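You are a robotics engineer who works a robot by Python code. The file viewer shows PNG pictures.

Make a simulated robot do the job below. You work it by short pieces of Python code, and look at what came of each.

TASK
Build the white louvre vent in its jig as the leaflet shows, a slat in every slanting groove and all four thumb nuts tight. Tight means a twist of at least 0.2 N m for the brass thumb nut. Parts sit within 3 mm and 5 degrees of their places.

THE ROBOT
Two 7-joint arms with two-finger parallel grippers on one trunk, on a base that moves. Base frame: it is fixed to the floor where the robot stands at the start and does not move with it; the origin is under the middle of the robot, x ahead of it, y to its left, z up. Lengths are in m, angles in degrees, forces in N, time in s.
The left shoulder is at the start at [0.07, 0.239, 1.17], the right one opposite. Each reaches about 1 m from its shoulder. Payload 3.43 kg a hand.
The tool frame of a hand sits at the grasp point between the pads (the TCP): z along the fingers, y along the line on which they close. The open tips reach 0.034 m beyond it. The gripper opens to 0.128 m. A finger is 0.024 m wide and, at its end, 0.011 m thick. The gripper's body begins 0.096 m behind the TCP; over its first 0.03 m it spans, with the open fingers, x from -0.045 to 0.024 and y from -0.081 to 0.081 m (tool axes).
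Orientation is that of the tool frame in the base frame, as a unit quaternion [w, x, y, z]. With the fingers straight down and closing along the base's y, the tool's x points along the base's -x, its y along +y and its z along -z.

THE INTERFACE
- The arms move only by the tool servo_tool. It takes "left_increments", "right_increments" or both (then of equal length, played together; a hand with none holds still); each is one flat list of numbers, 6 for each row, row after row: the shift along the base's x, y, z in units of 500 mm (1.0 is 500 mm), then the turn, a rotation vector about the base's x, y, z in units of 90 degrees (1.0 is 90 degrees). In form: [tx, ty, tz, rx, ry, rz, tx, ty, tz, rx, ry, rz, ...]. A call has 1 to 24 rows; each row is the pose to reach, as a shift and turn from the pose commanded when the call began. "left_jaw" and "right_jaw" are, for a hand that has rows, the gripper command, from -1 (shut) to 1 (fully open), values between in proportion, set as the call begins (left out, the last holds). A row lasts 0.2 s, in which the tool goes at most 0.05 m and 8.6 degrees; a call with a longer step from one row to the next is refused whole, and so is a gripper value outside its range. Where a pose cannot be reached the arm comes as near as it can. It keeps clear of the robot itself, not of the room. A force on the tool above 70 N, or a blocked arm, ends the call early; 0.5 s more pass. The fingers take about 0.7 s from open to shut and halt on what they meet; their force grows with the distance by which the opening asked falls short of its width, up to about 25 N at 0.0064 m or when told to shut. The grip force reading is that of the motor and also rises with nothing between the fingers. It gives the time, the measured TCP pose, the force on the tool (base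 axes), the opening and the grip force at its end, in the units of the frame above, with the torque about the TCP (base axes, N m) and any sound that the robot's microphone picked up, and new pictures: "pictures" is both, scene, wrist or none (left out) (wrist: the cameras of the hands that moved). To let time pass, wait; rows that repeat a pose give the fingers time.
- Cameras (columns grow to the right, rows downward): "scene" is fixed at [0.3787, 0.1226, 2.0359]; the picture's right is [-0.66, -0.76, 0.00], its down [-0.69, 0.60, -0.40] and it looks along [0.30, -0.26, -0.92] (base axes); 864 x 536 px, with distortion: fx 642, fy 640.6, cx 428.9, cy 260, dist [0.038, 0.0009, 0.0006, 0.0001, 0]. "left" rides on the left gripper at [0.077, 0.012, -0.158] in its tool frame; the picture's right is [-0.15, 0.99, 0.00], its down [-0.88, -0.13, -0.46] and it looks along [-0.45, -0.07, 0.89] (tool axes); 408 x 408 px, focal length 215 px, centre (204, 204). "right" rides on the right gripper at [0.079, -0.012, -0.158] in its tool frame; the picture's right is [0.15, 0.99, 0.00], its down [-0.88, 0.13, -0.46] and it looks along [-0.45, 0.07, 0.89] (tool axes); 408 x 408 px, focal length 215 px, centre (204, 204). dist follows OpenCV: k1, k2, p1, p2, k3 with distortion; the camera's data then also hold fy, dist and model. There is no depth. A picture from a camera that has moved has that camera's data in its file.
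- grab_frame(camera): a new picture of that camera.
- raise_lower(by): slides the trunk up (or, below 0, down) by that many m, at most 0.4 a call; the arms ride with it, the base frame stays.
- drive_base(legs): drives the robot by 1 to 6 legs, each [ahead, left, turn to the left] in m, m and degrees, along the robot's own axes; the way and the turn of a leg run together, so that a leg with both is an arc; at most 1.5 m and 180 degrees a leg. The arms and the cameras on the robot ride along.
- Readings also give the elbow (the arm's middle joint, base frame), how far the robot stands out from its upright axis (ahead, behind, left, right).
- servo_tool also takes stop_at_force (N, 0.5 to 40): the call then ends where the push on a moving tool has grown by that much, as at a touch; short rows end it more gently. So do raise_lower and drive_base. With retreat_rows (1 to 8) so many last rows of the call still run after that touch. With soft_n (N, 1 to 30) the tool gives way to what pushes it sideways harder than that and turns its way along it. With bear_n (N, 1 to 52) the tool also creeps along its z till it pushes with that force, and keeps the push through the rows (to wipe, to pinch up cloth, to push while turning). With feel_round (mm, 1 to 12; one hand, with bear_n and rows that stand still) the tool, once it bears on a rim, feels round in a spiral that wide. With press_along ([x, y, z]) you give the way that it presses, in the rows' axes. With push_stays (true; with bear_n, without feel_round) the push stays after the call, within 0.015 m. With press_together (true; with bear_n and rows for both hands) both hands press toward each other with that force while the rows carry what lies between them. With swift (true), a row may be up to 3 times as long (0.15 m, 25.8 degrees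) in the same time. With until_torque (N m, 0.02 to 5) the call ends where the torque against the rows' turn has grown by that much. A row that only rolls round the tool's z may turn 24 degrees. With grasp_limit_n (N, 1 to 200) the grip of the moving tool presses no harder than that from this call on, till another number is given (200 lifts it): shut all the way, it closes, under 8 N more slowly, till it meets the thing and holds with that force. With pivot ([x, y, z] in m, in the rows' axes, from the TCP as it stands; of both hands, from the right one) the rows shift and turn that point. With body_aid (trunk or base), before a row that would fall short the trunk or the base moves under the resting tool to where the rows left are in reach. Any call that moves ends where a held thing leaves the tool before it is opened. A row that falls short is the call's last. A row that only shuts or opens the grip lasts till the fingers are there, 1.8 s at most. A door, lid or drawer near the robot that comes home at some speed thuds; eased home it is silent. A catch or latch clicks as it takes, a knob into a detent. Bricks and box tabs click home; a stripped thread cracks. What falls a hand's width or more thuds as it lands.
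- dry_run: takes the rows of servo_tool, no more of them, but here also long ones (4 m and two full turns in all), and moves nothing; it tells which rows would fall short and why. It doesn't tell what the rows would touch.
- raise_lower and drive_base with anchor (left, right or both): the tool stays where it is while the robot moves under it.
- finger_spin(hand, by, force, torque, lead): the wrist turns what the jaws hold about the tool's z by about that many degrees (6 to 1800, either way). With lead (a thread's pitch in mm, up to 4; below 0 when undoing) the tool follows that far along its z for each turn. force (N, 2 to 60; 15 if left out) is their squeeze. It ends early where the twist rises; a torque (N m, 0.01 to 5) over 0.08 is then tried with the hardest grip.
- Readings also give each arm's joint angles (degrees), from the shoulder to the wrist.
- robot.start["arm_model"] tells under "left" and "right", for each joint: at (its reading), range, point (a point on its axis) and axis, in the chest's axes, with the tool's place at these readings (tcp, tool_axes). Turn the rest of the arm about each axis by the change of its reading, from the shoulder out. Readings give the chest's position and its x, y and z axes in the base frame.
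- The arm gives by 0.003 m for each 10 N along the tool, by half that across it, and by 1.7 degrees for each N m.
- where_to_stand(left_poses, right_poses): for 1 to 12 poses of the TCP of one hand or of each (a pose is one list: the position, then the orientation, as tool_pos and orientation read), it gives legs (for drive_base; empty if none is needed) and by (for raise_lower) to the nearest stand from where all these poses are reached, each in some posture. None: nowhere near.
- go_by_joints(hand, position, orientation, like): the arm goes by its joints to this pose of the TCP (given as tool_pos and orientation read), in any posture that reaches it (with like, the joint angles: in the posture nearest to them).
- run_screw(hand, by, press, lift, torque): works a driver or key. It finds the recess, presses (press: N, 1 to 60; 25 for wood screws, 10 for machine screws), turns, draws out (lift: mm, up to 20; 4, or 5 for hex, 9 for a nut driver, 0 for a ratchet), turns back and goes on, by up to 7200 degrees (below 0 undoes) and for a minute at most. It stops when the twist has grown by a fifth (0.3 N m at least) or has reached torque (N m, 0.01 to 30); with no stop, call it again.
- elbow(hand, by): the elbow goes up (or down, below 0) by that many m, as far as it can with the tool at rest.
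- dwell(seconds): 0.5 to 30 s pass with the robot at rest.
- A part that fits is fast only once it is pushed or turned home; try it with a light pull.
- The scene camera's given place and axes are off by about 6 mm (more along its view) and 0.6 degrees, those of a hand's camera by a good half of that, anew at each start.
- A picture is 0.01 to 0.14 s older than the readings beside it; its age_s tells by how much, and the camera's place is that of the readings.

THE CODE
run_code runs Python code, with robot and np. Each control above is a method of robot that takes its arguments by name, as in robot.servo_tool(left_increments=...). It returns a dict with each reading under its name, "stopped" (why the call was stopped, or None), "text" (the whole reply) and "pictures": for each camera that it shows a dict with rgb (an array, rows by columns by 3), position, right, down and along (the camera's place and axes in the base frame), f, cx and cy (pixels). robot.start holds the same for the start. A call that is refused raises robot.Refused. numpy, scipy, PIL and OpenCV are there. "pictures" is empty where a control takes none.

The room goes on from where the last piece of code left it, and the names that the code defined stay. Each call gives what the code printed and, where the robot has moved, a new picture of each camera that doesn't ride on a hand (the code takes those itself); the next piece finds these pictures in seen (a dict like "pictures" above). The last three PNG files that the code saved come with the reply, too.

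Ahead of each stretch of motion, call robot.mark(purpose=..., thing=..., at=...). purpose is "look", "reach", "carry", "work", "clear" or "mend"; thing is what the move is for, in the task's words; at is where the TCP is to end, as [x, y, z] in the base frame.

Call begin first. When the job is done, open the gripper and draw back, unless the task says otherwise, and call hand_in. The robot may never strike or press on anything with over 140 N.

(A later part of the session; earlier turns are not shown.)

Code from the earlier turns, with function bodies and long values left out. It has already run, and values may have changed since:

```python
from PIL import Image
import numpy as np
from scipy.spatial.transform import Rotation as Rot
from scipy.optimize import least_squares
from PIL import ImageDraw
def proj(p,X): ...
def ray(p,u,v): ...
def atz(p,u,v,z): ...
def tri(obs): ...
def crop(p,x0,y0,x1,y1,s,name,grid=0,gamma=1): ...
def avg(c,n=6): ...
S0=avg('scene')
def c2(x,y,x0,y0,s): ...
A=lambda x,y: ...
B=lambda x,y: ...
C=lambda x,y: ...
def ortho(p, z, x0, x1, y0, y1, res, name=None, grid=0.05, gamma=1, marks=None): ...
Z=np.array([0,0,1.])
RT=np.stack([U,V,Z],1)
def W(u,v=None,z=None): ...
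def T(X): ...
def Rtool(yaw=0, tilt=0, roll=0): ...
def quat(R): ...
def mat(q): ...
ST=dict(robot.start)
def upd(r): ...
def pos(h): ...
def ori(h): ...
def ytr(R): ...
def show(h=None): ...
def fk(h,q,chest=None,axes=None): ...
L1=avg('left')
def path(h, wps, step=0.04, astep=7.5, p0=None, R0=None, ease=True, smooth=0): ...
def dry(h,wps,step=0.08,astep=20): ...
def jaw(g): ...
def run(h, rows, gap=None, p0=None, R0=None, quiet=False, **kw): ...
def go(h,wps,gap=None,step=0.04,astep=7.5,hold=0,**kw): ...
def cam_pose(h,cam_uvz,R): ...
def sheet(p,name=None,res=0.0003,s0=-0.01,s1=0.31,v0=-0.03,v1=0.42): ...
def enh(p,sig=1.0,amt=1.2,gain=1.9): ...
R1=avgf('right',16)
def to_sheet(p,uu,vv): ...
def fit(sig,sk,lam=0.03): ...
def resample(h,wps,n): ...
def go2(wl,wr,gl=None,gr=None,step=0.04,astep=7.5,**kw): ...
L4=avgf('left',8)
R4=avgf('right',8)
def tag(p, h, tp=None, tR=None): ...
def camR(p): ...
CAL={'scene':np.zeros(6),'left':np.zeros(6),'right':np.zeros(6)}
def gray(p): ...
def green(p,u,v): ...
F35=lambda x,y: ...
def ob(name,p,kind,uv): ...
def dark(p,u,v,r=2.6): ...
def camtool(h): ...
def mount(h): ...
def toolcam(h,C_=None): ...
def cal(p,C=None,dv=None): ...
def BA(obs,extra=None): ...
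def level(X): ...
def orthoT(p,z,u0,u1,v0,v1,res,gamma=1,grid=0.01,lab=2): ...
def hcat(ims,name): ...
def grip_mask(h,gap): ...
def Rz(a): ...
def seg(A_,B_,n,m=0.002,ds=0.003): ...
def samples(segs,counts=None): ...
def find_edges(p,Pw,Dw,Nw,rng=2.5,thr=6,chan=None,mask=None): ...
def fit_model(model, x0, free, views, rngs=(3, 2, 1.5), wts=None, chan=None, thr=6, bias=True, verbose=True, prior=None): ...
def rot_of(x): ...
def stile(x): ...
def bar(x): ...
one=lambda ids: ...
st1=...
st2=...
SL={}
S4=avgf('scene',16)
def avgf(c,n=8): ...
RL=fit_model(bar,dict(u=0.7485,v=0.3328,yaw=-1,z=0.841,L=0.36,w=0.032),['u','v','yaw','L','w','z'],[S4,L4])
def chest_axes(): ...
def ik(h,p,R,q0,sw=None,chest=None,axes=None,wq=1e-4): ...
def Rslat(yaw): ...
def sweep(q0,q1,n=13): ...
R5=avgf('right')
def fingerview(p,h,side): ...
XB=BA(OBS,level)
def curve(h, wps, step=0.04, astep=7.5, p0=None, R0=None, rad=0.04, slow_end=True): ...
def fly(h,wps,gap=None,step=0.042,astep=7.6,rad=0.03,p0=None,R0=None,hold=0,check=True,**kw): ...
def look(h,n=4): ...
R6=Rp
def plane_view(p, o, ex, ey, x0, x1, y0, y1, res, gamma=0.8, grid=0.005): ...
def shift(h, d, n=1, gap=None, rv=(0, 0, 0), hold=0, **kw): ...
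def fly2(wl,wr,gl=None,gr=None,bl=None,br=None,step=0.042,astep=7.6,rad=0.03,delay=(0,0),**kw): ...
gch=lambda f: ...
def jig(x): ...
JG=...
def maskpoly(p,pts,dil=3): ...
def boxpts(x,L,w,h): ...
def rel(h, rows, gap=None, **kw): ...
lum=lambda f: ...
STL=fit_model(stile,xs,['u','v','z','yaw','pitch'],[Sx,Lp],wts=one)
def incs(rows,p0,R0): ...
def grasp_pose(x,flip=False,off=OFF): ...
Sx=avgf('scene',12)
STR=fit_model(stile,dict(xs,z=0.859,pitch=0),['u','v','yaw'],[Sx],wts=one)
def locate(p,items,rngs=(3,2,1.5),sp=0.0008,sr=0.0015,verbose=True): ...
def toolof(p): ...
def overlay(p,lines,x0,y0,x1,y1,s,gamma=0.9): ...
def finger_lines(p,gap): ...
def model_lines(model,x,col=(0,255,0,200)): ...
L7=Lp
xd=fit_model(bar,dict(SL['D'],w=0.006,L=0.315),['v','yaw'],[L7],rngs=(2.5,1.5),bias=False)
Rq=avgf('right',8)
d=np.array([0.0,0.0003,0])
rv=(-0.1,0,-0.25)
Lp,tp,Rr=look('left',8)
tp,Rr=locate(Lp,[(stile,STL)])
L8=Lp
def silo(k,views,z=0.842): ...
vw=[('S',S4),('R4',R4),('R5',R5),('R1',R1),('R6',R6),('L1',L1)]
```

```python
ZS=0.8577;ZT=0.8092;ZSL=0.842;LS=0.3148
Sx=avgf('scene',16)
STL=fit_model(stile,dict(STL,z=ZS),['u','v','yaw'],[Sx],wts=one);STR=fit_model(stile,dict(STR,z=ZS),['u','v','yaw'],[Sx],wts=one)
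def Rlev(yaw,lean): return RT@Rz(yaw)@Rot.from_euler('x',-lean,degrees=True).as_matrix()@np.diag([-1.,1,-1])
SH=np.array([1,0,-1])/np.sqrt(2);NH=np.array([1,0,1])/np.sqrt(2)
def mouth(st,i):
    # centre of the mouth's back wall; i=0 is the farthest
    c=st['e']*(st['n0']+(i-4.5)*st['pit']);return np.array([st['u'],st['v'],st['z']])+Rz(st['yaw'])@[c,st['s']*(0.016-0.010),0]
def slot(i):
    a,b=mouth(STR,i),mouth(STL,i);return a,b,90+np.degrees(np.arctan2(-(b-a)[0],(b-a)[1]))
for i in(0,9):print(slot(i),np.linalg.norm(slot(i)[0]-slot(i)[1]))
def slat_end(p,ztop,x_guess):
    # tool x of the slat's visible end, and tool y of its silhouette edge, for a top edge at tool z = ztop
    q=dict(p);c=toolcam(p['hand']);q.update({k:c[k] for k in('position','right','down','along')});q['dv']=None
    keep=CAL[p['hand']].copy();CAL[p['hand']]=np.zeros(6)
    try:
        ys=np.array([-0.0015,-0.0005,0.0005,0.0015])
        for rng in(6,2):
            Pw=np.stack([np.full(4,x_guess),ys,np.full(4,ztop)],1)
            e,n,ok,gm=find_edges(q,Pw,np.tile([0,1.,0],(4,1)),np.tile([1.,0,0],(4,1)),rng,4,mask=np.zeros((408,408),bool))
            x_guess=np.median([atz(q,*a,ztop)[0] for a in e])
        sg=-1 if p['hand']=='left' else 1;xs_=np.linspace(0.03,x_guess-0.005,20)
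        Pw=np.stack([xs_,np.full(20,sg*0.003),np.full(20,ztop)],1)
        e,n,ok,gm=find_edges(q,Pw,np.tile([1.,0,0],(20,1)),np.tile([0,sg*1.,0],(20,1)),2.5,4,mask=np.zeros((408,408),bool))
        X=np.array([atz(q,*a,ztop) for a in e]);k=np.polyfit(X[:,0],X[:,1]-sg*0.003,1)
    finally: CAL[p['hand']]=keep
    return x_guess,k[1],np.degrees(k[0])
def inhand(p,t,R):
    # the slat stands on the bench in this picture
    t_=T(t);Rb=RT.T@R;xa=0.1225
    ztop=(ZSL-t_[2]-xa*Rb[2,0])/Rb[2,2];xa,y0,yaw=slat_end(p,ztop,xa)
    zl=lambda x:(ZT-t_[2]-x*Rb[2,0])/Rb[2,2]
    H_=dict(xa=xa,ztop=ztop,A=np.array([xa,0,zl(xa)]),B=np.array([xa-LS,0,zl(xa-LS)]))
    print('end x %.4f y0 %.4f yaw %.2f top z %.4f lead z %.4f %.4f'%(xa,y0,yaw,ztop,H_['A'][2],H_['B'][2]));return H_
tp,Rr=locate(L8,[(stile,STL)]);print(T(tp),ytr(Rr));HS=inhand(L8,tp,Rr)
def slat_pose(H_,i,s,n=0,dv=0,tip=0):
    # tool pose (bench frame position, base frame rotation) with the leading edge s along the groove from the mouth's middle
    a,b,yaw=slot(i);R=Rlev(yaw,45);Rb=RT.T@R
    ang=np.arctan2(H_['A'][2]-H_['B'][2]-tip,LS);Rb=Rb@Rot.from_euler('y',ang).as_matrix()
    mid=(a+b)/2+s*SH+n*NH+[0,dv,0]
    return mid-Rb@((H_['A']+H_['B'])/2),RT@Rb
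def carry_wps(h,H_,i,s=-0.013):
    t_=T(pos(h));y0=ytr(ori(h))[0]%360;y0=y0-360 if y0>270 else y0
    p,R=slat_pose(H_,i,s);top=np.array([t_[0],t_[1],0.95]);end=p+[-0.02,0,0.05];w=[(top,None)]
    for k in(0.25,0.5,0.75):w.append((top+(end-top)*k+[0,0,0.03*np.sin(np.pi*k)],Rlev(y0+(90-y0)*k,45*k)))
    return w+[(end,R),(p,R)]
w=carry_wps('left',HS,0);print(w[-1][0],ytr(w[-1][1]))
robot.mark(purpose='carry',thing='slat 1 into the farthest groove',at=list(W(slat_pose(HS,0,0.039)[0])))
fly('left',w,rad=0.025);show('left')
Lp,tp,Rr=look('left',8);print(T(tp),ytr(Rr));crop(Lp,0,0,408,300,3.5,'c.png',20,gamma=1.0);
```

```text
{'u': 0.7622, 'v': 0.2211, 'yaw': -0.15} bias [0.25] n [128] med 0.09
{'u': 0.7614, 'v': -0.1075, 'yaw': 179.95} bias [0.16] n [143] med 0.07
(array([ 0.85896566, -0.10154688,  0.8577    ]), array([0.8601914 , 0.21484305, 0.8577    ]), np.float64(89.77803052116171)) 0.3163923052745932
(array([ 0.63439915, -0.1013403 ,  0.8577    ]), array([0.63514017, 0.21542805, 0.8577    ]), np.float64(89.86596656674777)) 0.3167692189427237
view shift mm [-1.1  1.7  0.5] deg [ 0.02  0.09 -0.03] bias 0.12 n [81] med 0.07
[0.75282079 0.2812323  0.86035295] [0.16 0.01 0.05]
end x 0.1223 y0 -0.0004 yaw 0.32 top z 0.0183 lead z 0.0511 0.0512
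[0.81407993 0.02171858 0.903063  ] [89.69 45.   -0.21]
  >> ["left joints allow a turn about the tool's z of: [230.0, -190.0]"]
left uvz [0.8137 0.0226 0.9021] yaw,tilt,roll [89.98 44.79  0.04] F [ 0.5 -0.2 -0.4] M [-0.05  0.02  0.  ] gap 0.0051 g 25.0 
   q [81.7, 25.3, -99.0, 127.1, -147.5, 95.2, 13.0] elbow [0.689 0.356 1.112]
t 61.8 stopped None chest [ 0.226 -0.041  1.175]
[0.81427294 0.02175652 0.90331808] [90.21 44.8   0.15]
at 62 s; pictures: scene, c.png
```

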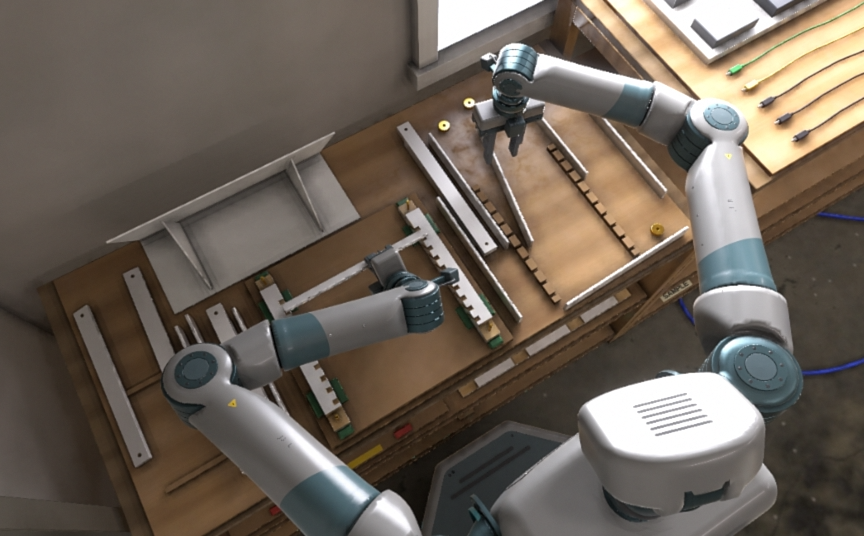

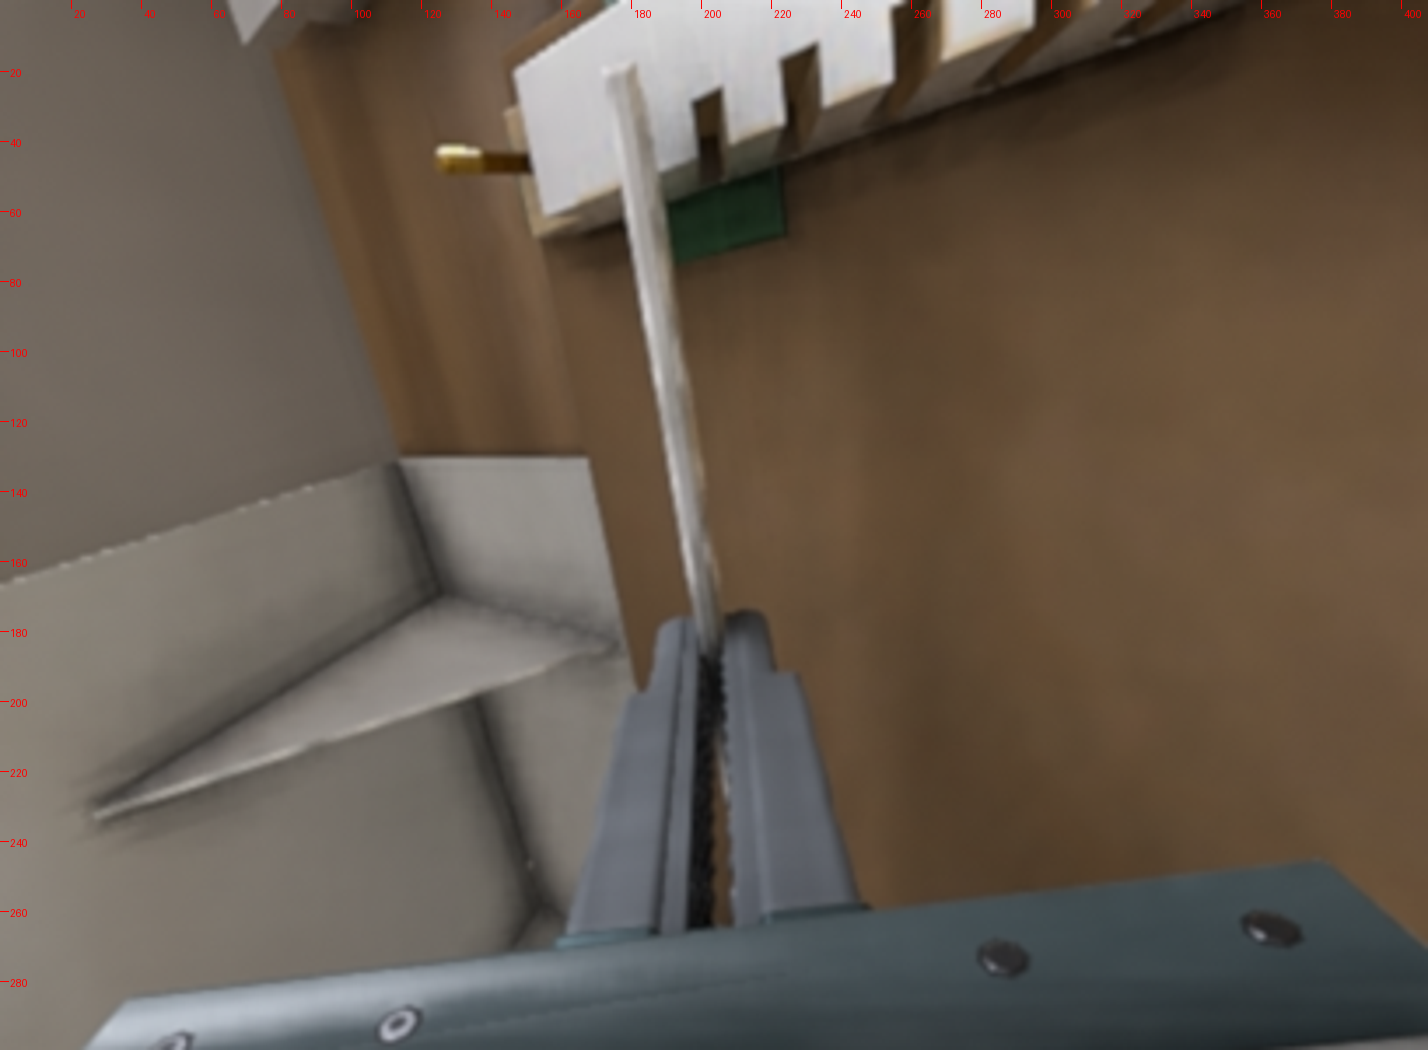

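```python
def slat_pts(H_,t,R,pad=0):
    a,b=H_['A'],H_['B'];w=np.array([0,0,0.033]);return T(t+np.array([p-k*w+[0,s*0.003,0] for p in(a,b) for k in(0,1) for s in(1,-1)])@R.T)
def where(H_,t,R,i):
    a,b,yaw=slot(i);out=[]
    for nm,p,m,sg in(('A',H_['A'],a,1),('B',H_['B'],b,-1)):
        d=T(t+R@p)-m;out.append((d@SH,d@NH,sg*d[1]))
        print('  end %s: s %.1f n %.1f play %.1f'%(nm,*(np.array(out[-1])*1000)),end='')
    print();return np.array(out)
def see(h,H_,i,name='c.png',n=8):
    p,t,R=look(h,n);p['mask']=p['mask']|maskpoly(p,slat_pts(H_,t,R),3)
    for j in DONE:
        a,b,yw=slot(j);p['mask']|=maskpoly(p,np.array([e+s*SH+k*NH for e in(a,b) for s in(0.003,0.04) for k in(-0.003,0.003)]),1)
    t,R=locate(p,[(stile,STR),(jig,JG,gch)] if USEJ else [(stile,STR)]);print(T(t),ytr(R));w=where(H_,t,R,i)
    if name:
        P_=W(slat_pts(H_,t,R));L=[(P_[[0,1,3,2,0]],(255,0,0,200)),(P_[[2,6]],(255,0,0,200)),(P_[[3,7]],(255,0,0,200))]
        x0=130 if h=='left' else 150
        a=overlay(p,L+model_lines(stile,STR),x0,0,x0+130,85,7,1.2);b=overlay(p,[],x0,0,x0+130,85,7,1.2);hcat([a,b],name)
    return p,t,R,w
def overlay(p,lines,x0,y0,x1,y1,s,gamma=0.9):
    rgb=(255*(p['rgb']/255.)**gamma).astype(np.uint8)
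    im=Image.fromarray(rgb).crop((x0,y0,x1,y1)).resize((int((x1-x0)*s),int((y1-y0)*s)),Image.BICUBIC);d=ImageDraw.Draw(im,'RGBA');q=cal(p)
    for pts,col in lines:
        uv=(proj(q,pts)-[x0,y0]+.5)*s;d.line([tuple(a) for a in uv],fill=col)
    return im
DONE=[];USEJ=False
Lp,tp,Rr,wv=see('left',HS,0)
USEJ=True
Lp,tp,Rr,wv=see('left',HS,0)
def scene_view(H_,t,R,i,name='b.png'):
    Sx=avgf('scene',10);P_=W(slat_pts(H_,t,R));L=[(P_[[0,1,3,2,0]],(255,0,0,160)),(P_[[4,5,7,6,4]],(255,0,0,160))]+[(P_[[k,k+4]],(255,0,0,160)) for k in range(4)]
    ims=[]
    for e in slot(i)[:2][::-1]:
        c=proj(cal(Sx),W(e))[0].round().astype(int);ims+=[overlay(Sx,l,c[0]-20,c[1]-20,c[0]+20,c[1]+20,11,0.9) for l in(L,[])]
    hcat(ims,name);return Sx
Sx=scene_view(HS,tp,Rr,0)
```

```text
view shift mm [-1.  -1.4 -0.9] deg [-0.05  0.25  0.01] bias 0.10 n [40] med 0.08
[0.81277621 0.02027622 0.90181765] [90.22 44.55  0.11]
  end A: s -12.6 n -1.6 play -0.4  end B: s -13.8 n -3.2 play 2.0
view shift mm [-1.  -1.6 -1.8] deg [-0.03  0.06 -0.  ] bias 0.13 n [40, 16] med 0.11
[0.81312692 0.02013282 0.90134704] [90.21 44.74  0.12]
  end A: s -12.0 n -1.5 play -0.6  end B: s -13.3 n -3.1 play 2.2
at 62 s; pictures: c.png, b.png
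```

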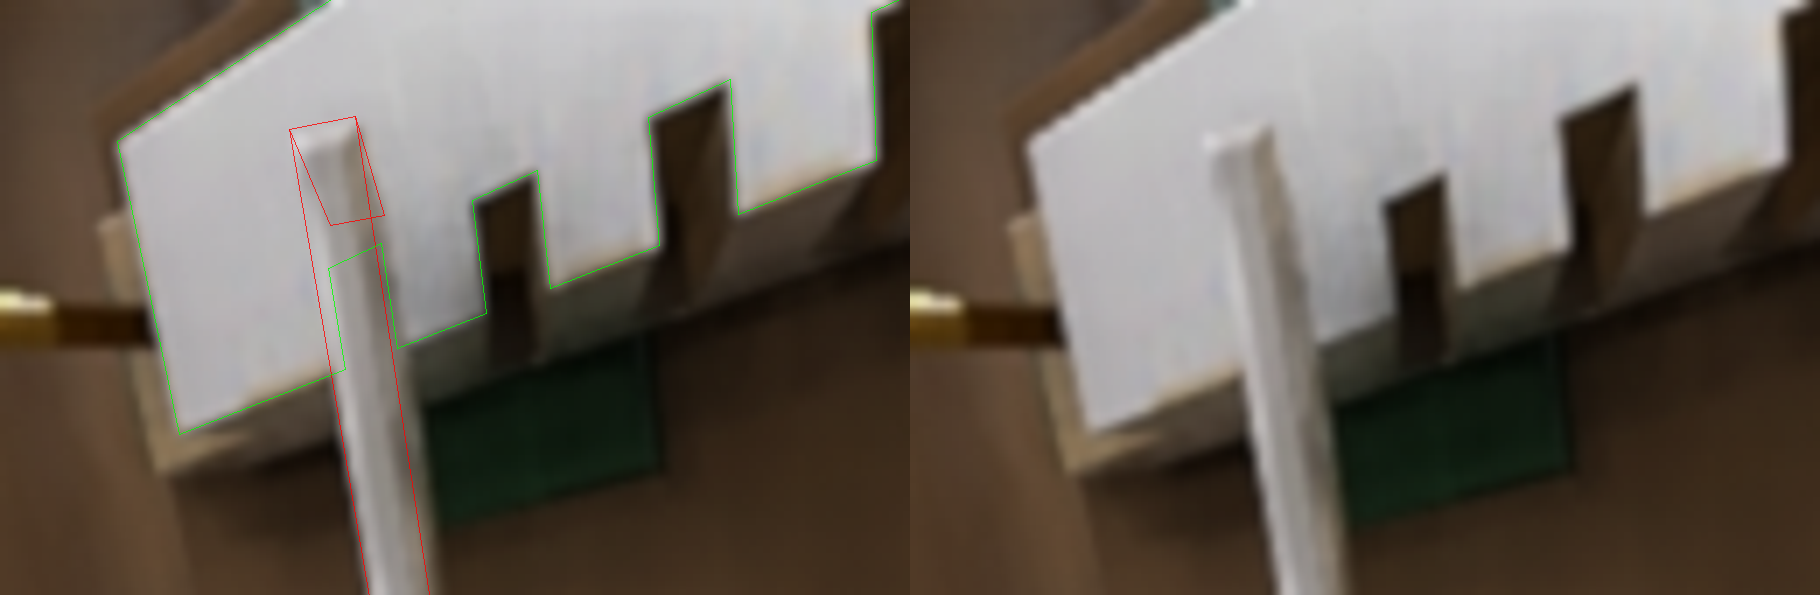

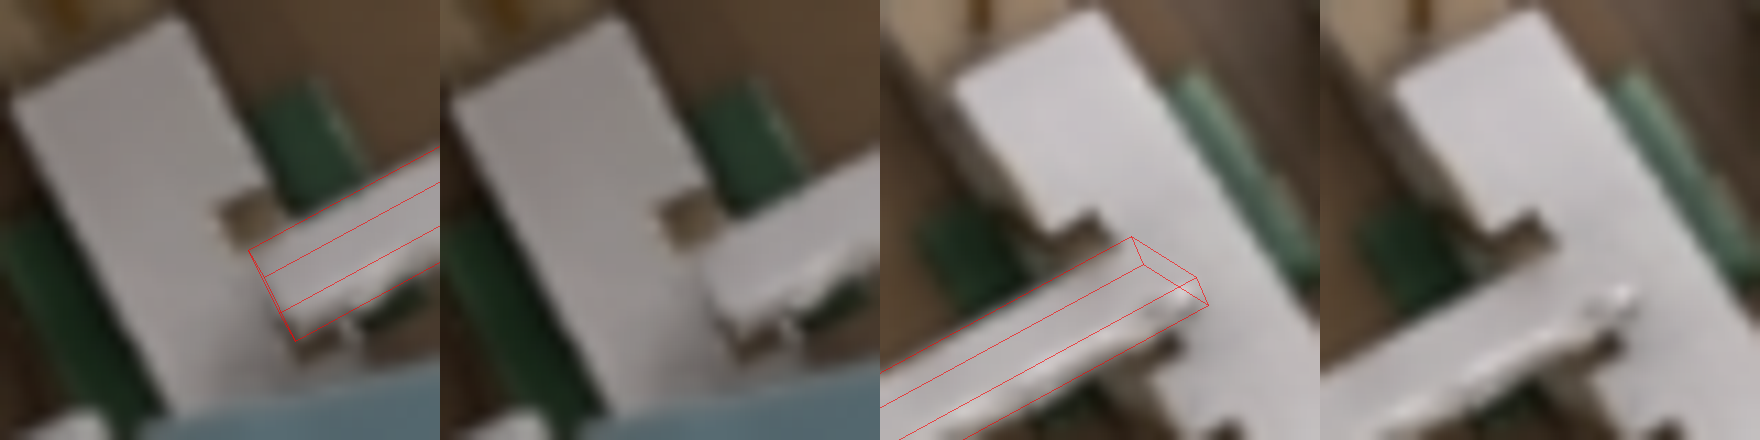

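```python
def scene_line(H_,t,R,Sx,verbose=True):
    P_=slat_pts(H_,t,R);Rb=RT.T@R;up=np.sign(Rb[:,1]@NH)*Rb[:,1];q=cal(Sx)
    A_,B_=T(t+R@H_['A']),T(t+R@H_['B']);f=np.linspace(0.05,0.95,60);out=[]
    for off,nn in((0.0028*up,np.array([1.,0,0])),(-0.0028*up-0.0325*Rb[:,2],np.array([-1.,0,0]))):
        Pw=W(A_+f[:,None]*(B_-A_)+off);Dw=np.tile(W((B_-A_)/LS),(60,1));Nw=np.tile(W(nn),(60,1))
        e,n,ok,gm=find_edges(Sx,Pw,Dw,Nw,2.0,12)
        k=((proj(q,Pw+W(NH)*1e-3)-proj(q,Pw))*n).sum(1);r=((e-proj(q,Pw))*n).sum(1)/k
        ok&=~((f>0.28)&(f<0.56))
        if ok.sum()>12:
            s=least_squares(lambda a:(a[0]+(a[1]-a[0])*f-r)[ok],[0,0],loss='cauchy',f_scale=0.2);out.append(s.x)
            if verbose:print('  scene: n error at A %.1f at B %.1f (n=%d, med %.2f)'%(*s.x,ok.sum(),np.median(np.abs(s.fun))))
    return out
scene_line(HS,tp,Rr,Sx)
```

```text
scene: n error at A -0.5 at B -0.2 (n=40, med 0.09)
  scene: n error at A -1.0 at B -0.3 (n=40, med 0.75)
at 62 s; pictures: none, as the robot has not moved
```

```python
def mid(t1,R1,t2,R2,k=0.5): return t1+(t2-t1)*k,Rot.from_rotvec(Rot.from_matrix(R2@R1.T).as_rotvec()*k).as_matrix()@R1
def poses(h,lst,t,R,gap=None,**kw): return run(h,[(W(p),Rm) for p,Rm in lst],gap,t,R,quiet=True,**kw)
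tb,Rb=mid(tp,Rr,W(0.8131,0.0223,0.9033),slat_pose(HS,0,-0.013)[1])
poses('left',[slat_pose(HS,0,s,0.0003) for s in(-0.010,-0.007,-0.006)],tb,Rb);show('left')
Lp,tp,Rr,wv=see('left',HS,0);Sx=scene_view(HS,tp,Rr,0);scene_line(HS,tp,Rr,Sx)
```

```text
left uvz [0.8203 0.0224 0.8982] yaw,tilt,roll [89.98 44.79  0.04] F [ 0.4  0.3 -0.5] M [0.01 0.01 0.02] gap 0.0051 g 25.1 
   q [82.3, 25.2, -99.8, 126.0, -147.3, 93.8, 13.0] elbow [0.687 0.355 1.115]
t 63.0 stopped None chest [ 0.226 -0.04   1.173]
view shift mm [-0.6 -1.2 -2.4] deg [-0.05  0.06 -0.01] bias 0.34 n [36, 14] med 0.16
[0.81871109 0.02035481 0.89741165] [90.2  44.81  0.17]
  end A: s -5.2 n -0.4 play -0.3  end B: s -6.6 n -1.7 play 1.9
  scene: n error at A -0.4 at B -0.2 (n=40, med 0.14)
  scene: n error at A -0.2 at B -0.1 (n=41, med 0.69)
at 63 s; pictures: scene, c.png, b.png
```

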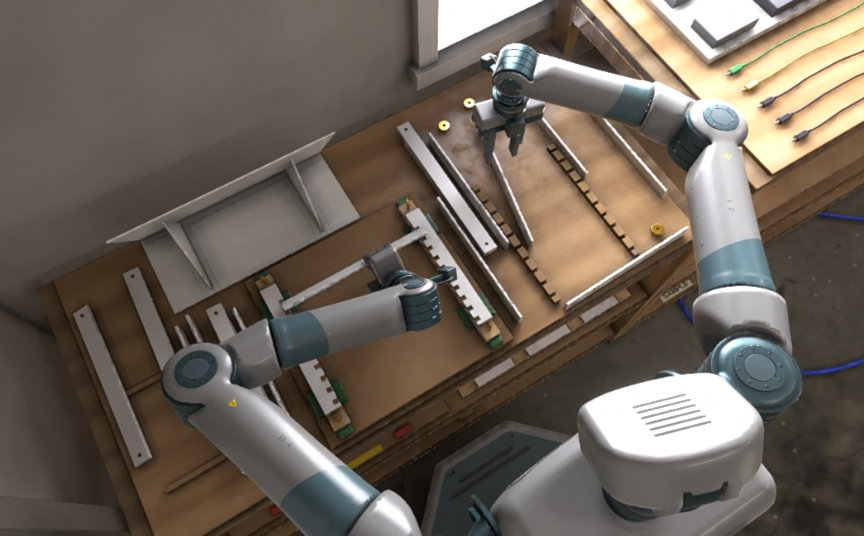

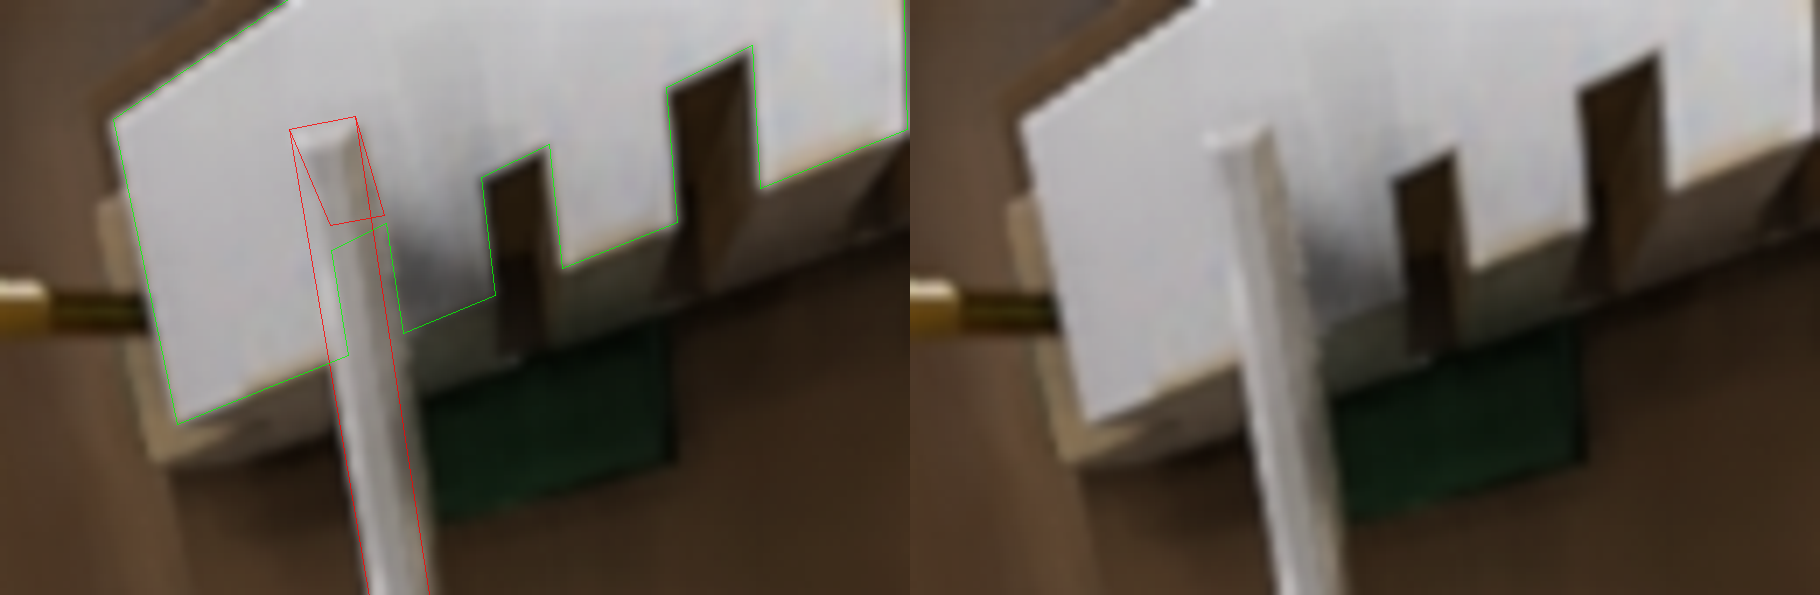

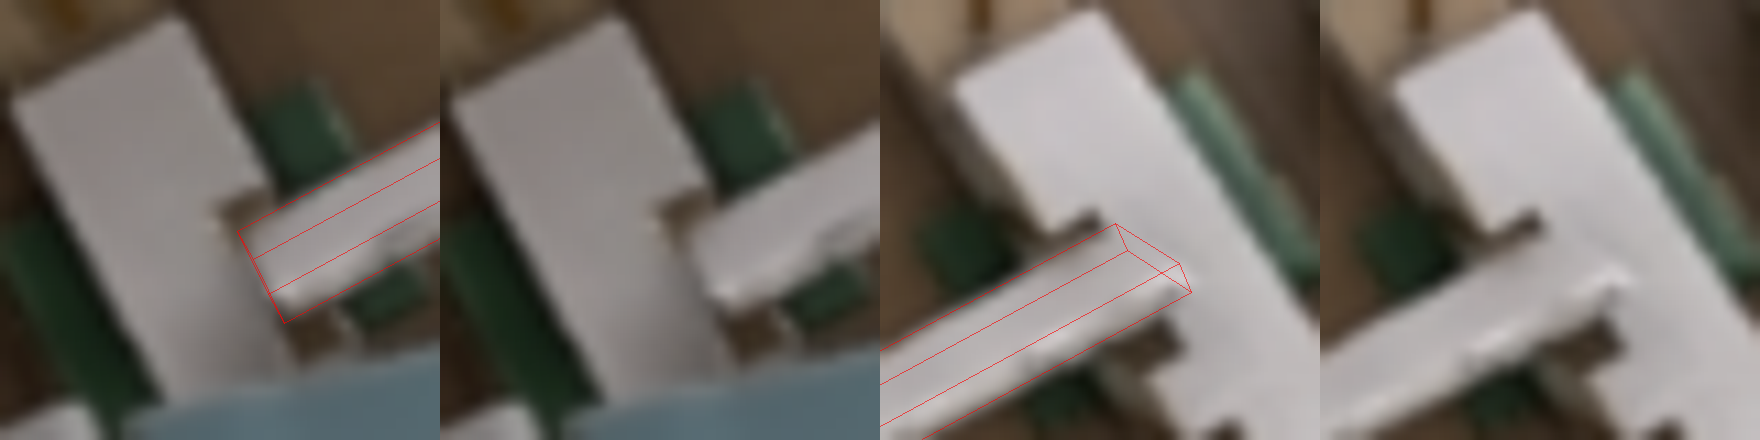

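```python
robot.mark(purpose='work',thing='slat 1 into its grooves',at=list(W(slat_pose(HS,0,0.039)[0])))
poses('left',[slat_pose(HS,0,s,0.0004) for s in(-0.005,-0.004,-0.002,0.0)],tp,Rr,stop_at_force=4);show('left')
Lp,tp,Rr,wv=see('left',HS,0);Sx=scene_view(HS,tp,Rr,0);scene_line(HS,tp,Rr,Sx)
```

```text
left uvz [0.8245 0.0244 0.8952] yaw,tilt,roll [89.24 45.36 -0.4 ] F [ 0.7  0.2 -0.8] M [-0.01  0.02  0.  ] gap 0.0051 g 25.0 
   q [82.2, 25.6, -100.3, 125.6, -148.4, 93.0, 12.3] elbow [0.687 0.357 1.113]
t 64.2 stopped None chest [ 0.226 -0.04   1.173]
view shift mm [-0.2 -1.8 -1.6] deg [-0.07  0.01 -0.05] bias 0.12 n [30, 14] med 0.15
[0.82320515 0.0218125  0.89452487] [89.44 45.32 -0.22]
  end A: s -0.5 n 0.2 play 0.9  end B: s -0.5 n 1.5 play 0.7
  scene: n error at A -0.5 at B -0.4 (n=40, med 0.09)
  scene: n error at A -0.9 at B 0.1 (n=42, med 0.51)
at 64 s; pictures: scene, c.png, b.png
```

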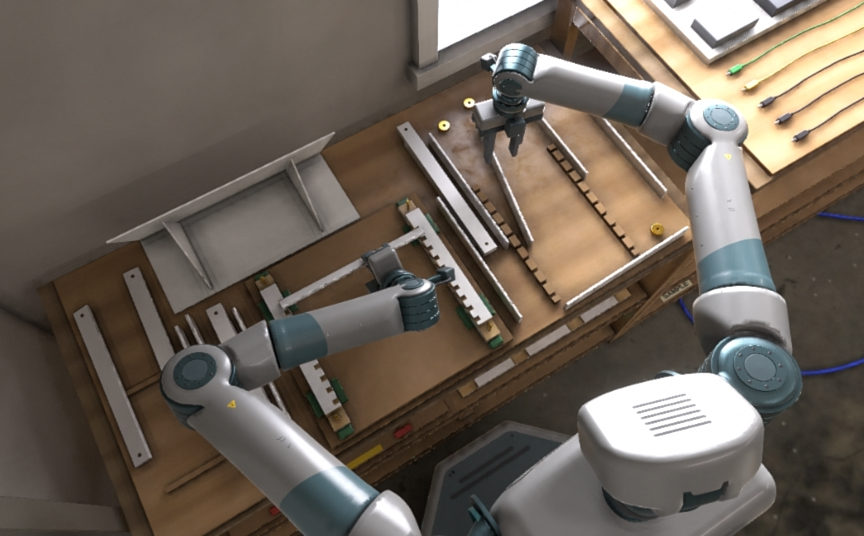

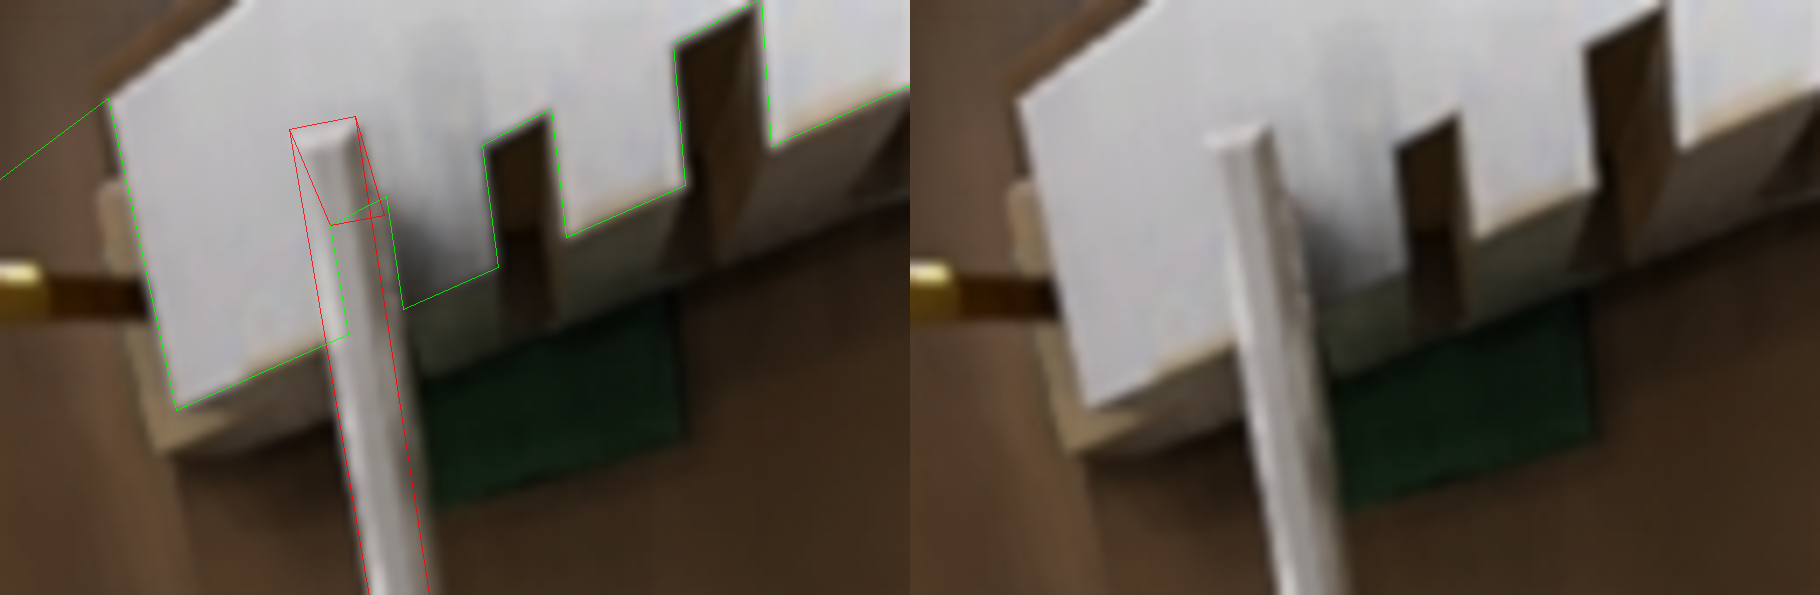

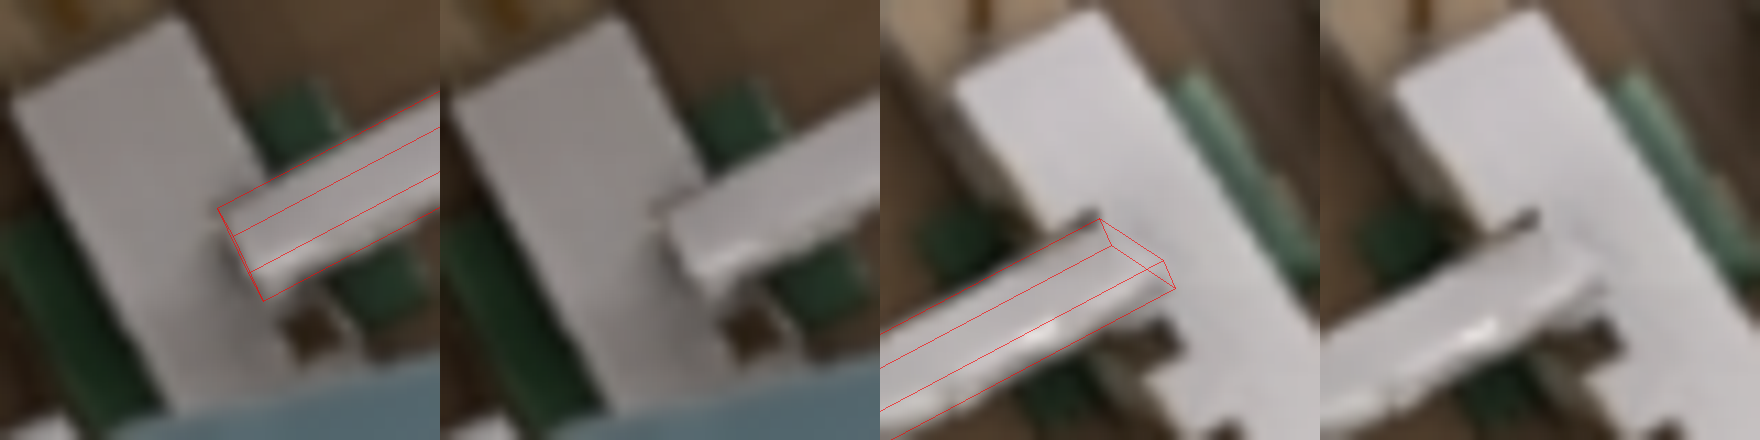

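```python
poses('left',[slat_pose(HS,0,s,n) for s,n in((0.0005,-0.0009),(0.003,-0.0009),(0.006,-0.0008),(0.011,-0.0004),(0.016,-0.0002),(0.021,0),(0.026,0),(0.031,0),(0.035,0),(0.039,0),(0.042,0),(0.045,0))],tp,Rr,stop_at_force=6);show('left')
Lp,tp,Rr,wv=see('left',HS,0);Sx=scene_view(HS,tp,Rr,0)
```

```text
left uvz [0.8514 0.0229 0.8666] yaw,tilt,roll [89.68 45.16 -0.23] F [ 0.3 -0.1  0.3] M [-0.05 -0.01 -0.03] gap 0.0051 g 25.0 
   q [80.0, 25.6, -101.1, 119.6, -150.8, 87.8, 10.2] elbow [0.684 0.357 1.092]
t 67.2 stopped stopped in row 12 (left hand): the force on the tool changed by as much as was asked; the commanded pose now lies on the row's line, as far along as the tool got chest [ 0.226 -0.04   1.172]
view shift mm [ 1.1 -0.5 -4.1] deg [-0.33 -0.05  0.17] bias -0.09 n [21, 13] med 0.16
[0.85344122 0.02095308 0.86308531] [89.89 45.23 -0.45]
  end A: s 42.7 n 0.5 play -0.1  end B: s 43.7 n -1.4 play 1.7
at 67 s; pictures: scene, c.png, b.png
```

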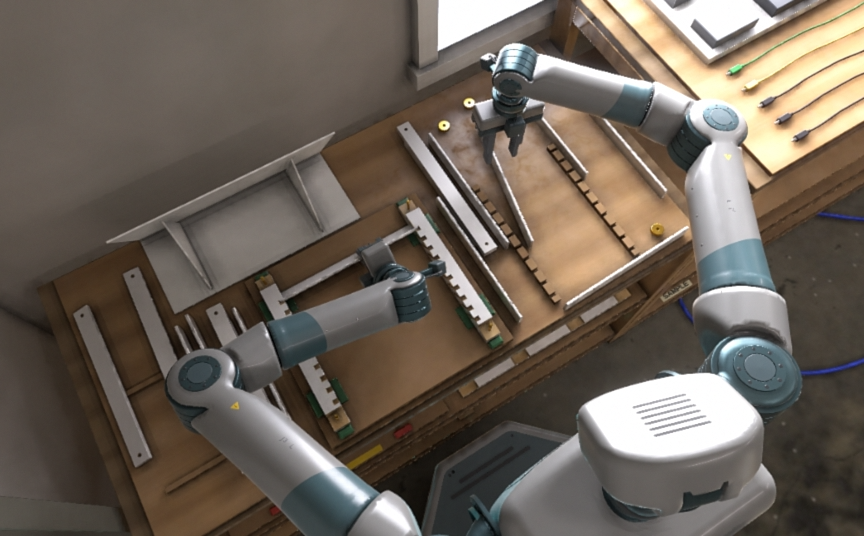

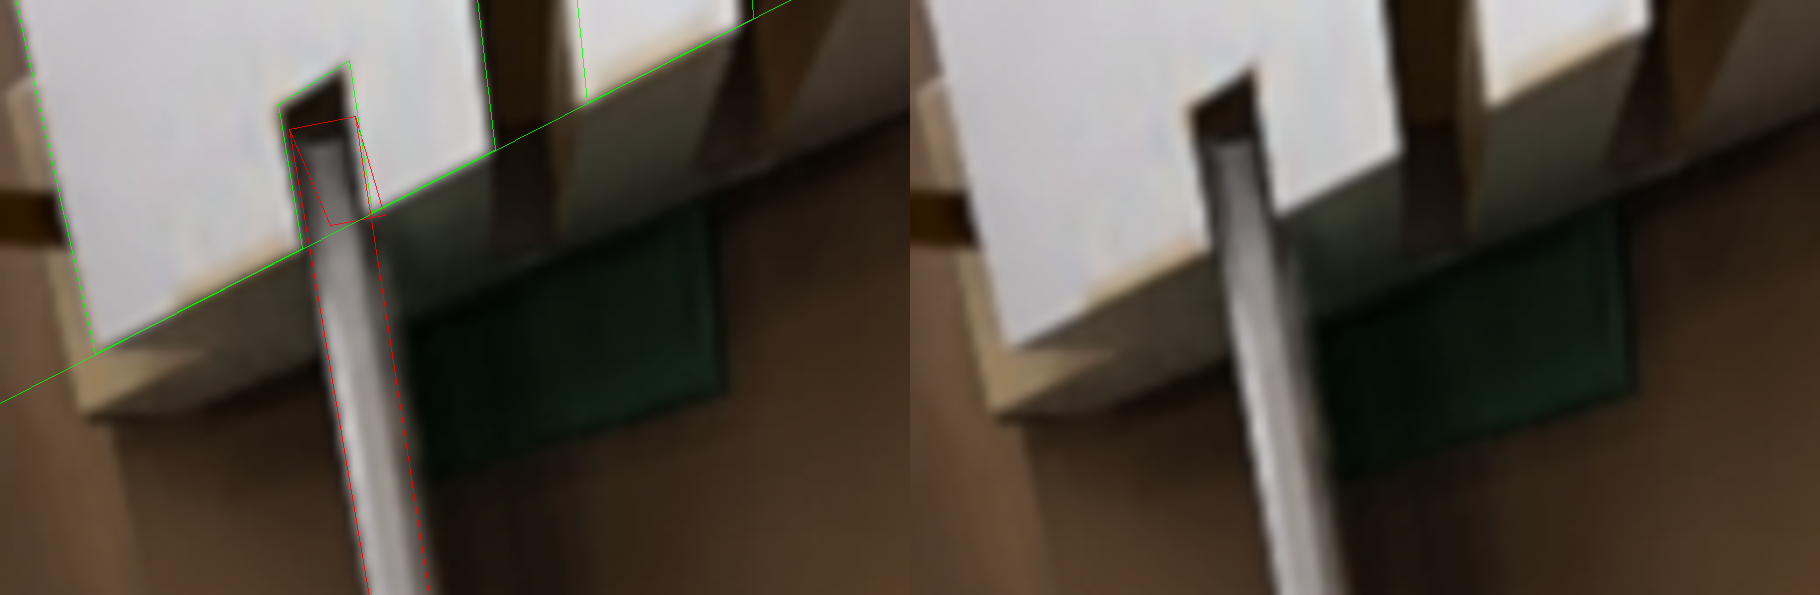

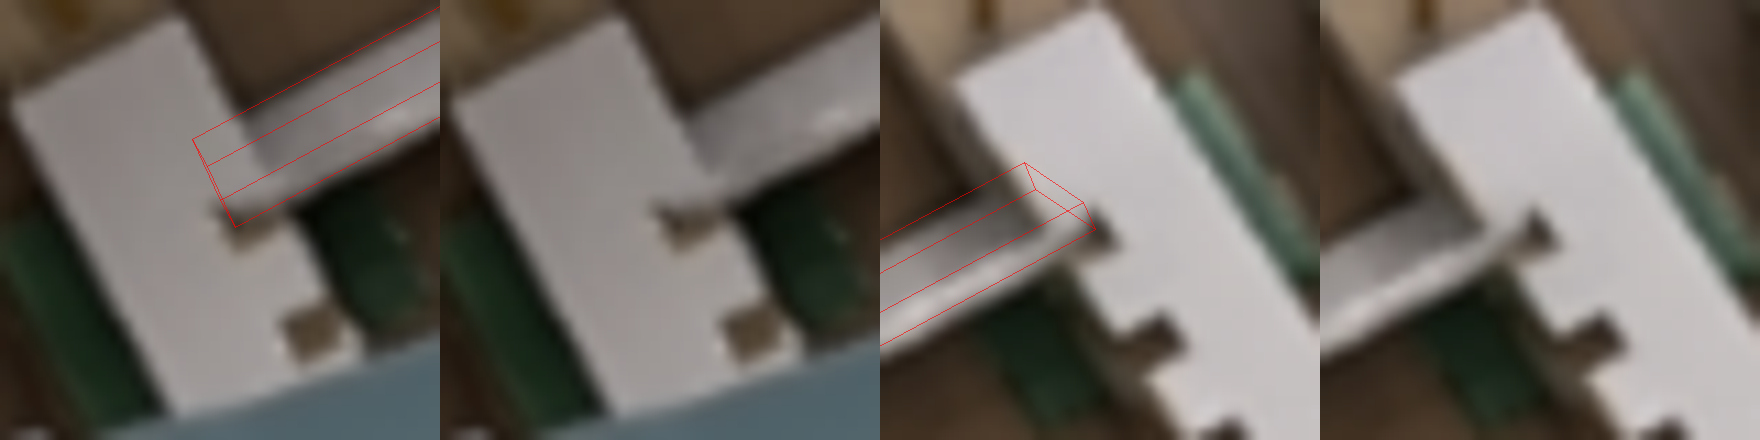

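```python
def slat_fit(p,k,t):
    # refit a standing slat from its far silhouette edge and visible end
    x=dict(SL[k],w=0.006,L=LS,z=ZSL);c=T(cal(p)['position']);side=np.sign((Rz(x['yaw']).T@(np.array([x['u'],x['v'],0])-c))[1])
    def m(x):
        sg,o,R=bar(x);return [sg[0 if side>0 else 2],sg[1],sg[3]],o,R
    return fit_model(m,x,['u','v','yaw'],[p],rngs=(3.5,2,1.5),bias=False,prior={'u':(x['u'],0.003),'yaw':(x['yaw'],0.1)})
def release_and_reach(h,i,k,flip,gap=0.0095,other=None):
    robot.mark(purpose='clear',thing='slat %d'%(i+1),at=list(W(T(pos(h))-0.05*SH)))
    shift(h,(0,0,0),gap=gap);DONE.append(i)
    p,R=grasp_pose(dict(SL[k]),flip);y1=SL[k]['yaw']+(180 if flip else 0)
    t_=T(pos(h));a=t_-0.05*SH;b=p+[0,0,0.075];w=[(a,None)]
    for f in(0.25,0.5,0.75):w.append((a+(b-a)*f+[0,0,0.045*np.sin(np.pi*f)],Rlev(90+(y1-90)*f,45*(1-f))))
    robot.mark(purpose='reach',thing='slat %d'%(i+2),at=list(W(p)))
    fly(h,w+[(b,R),(p+[0,0,0.05],R),(p+[0,0,0.024],R)],rad=0.02);show(h)
def pre_look(h,k,flip):
    p,t,R=look(h,6);x=slat_fit(p,k,t);pg,Rg=grasp_pose(x,flip);print('tool',T(t).round(4),ytr(R),'target',pg.round(4),'delta mm',((pg-T(t))*1000).round(1))
    overlay(p,finger_lines(p,ST[h+'_finger_gap'])+model_lines(bar,x),100,0,320,230,4.5).save('c.png')
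    return p,t,R,pg,Rg
release_and_reach('left',0,'B',True)
Lp,tp,Rr,pg,Rg=pre_look('left','B',True)
Sx=avgf('scene',10);orthoT(Sx,ZS,0.57,0.96,-0.16,0.27,0.0004,0.9,0.05,1).save('b.png')
```

```text
>> ["left joints allow a turn about the tool's z of: [220.0, -120.0]"]
left uvz [0.7849 0.2998 0.8839] yaw,tilt,roll [178.92   0.33   0.25] F [-0.9  0.8 -0.5] M [0.   0.03 0.  ] gap 0.0098 g 0.0 
   q [82.4, 57.1, -87.9, 109.4, -95.8, 87.4, 51.2] elbow [0.547 0.543 1.143]
t 72.6 stopped None chest [ 0.225 -0.039  1.174]
{'u': 0.7482, 'v': 0.2974, 'yaw': -0.52} bias [-0.] n [24] med 0.46
tool [0.7841 0.2979 0.8848] [179.01  -0.01   0.29] target [0.7832 0.2971 0.861 ] delta mm [ -0.9  -0.9 -23.8]
at 73 s; pictures: scene, c.png, b.png
```

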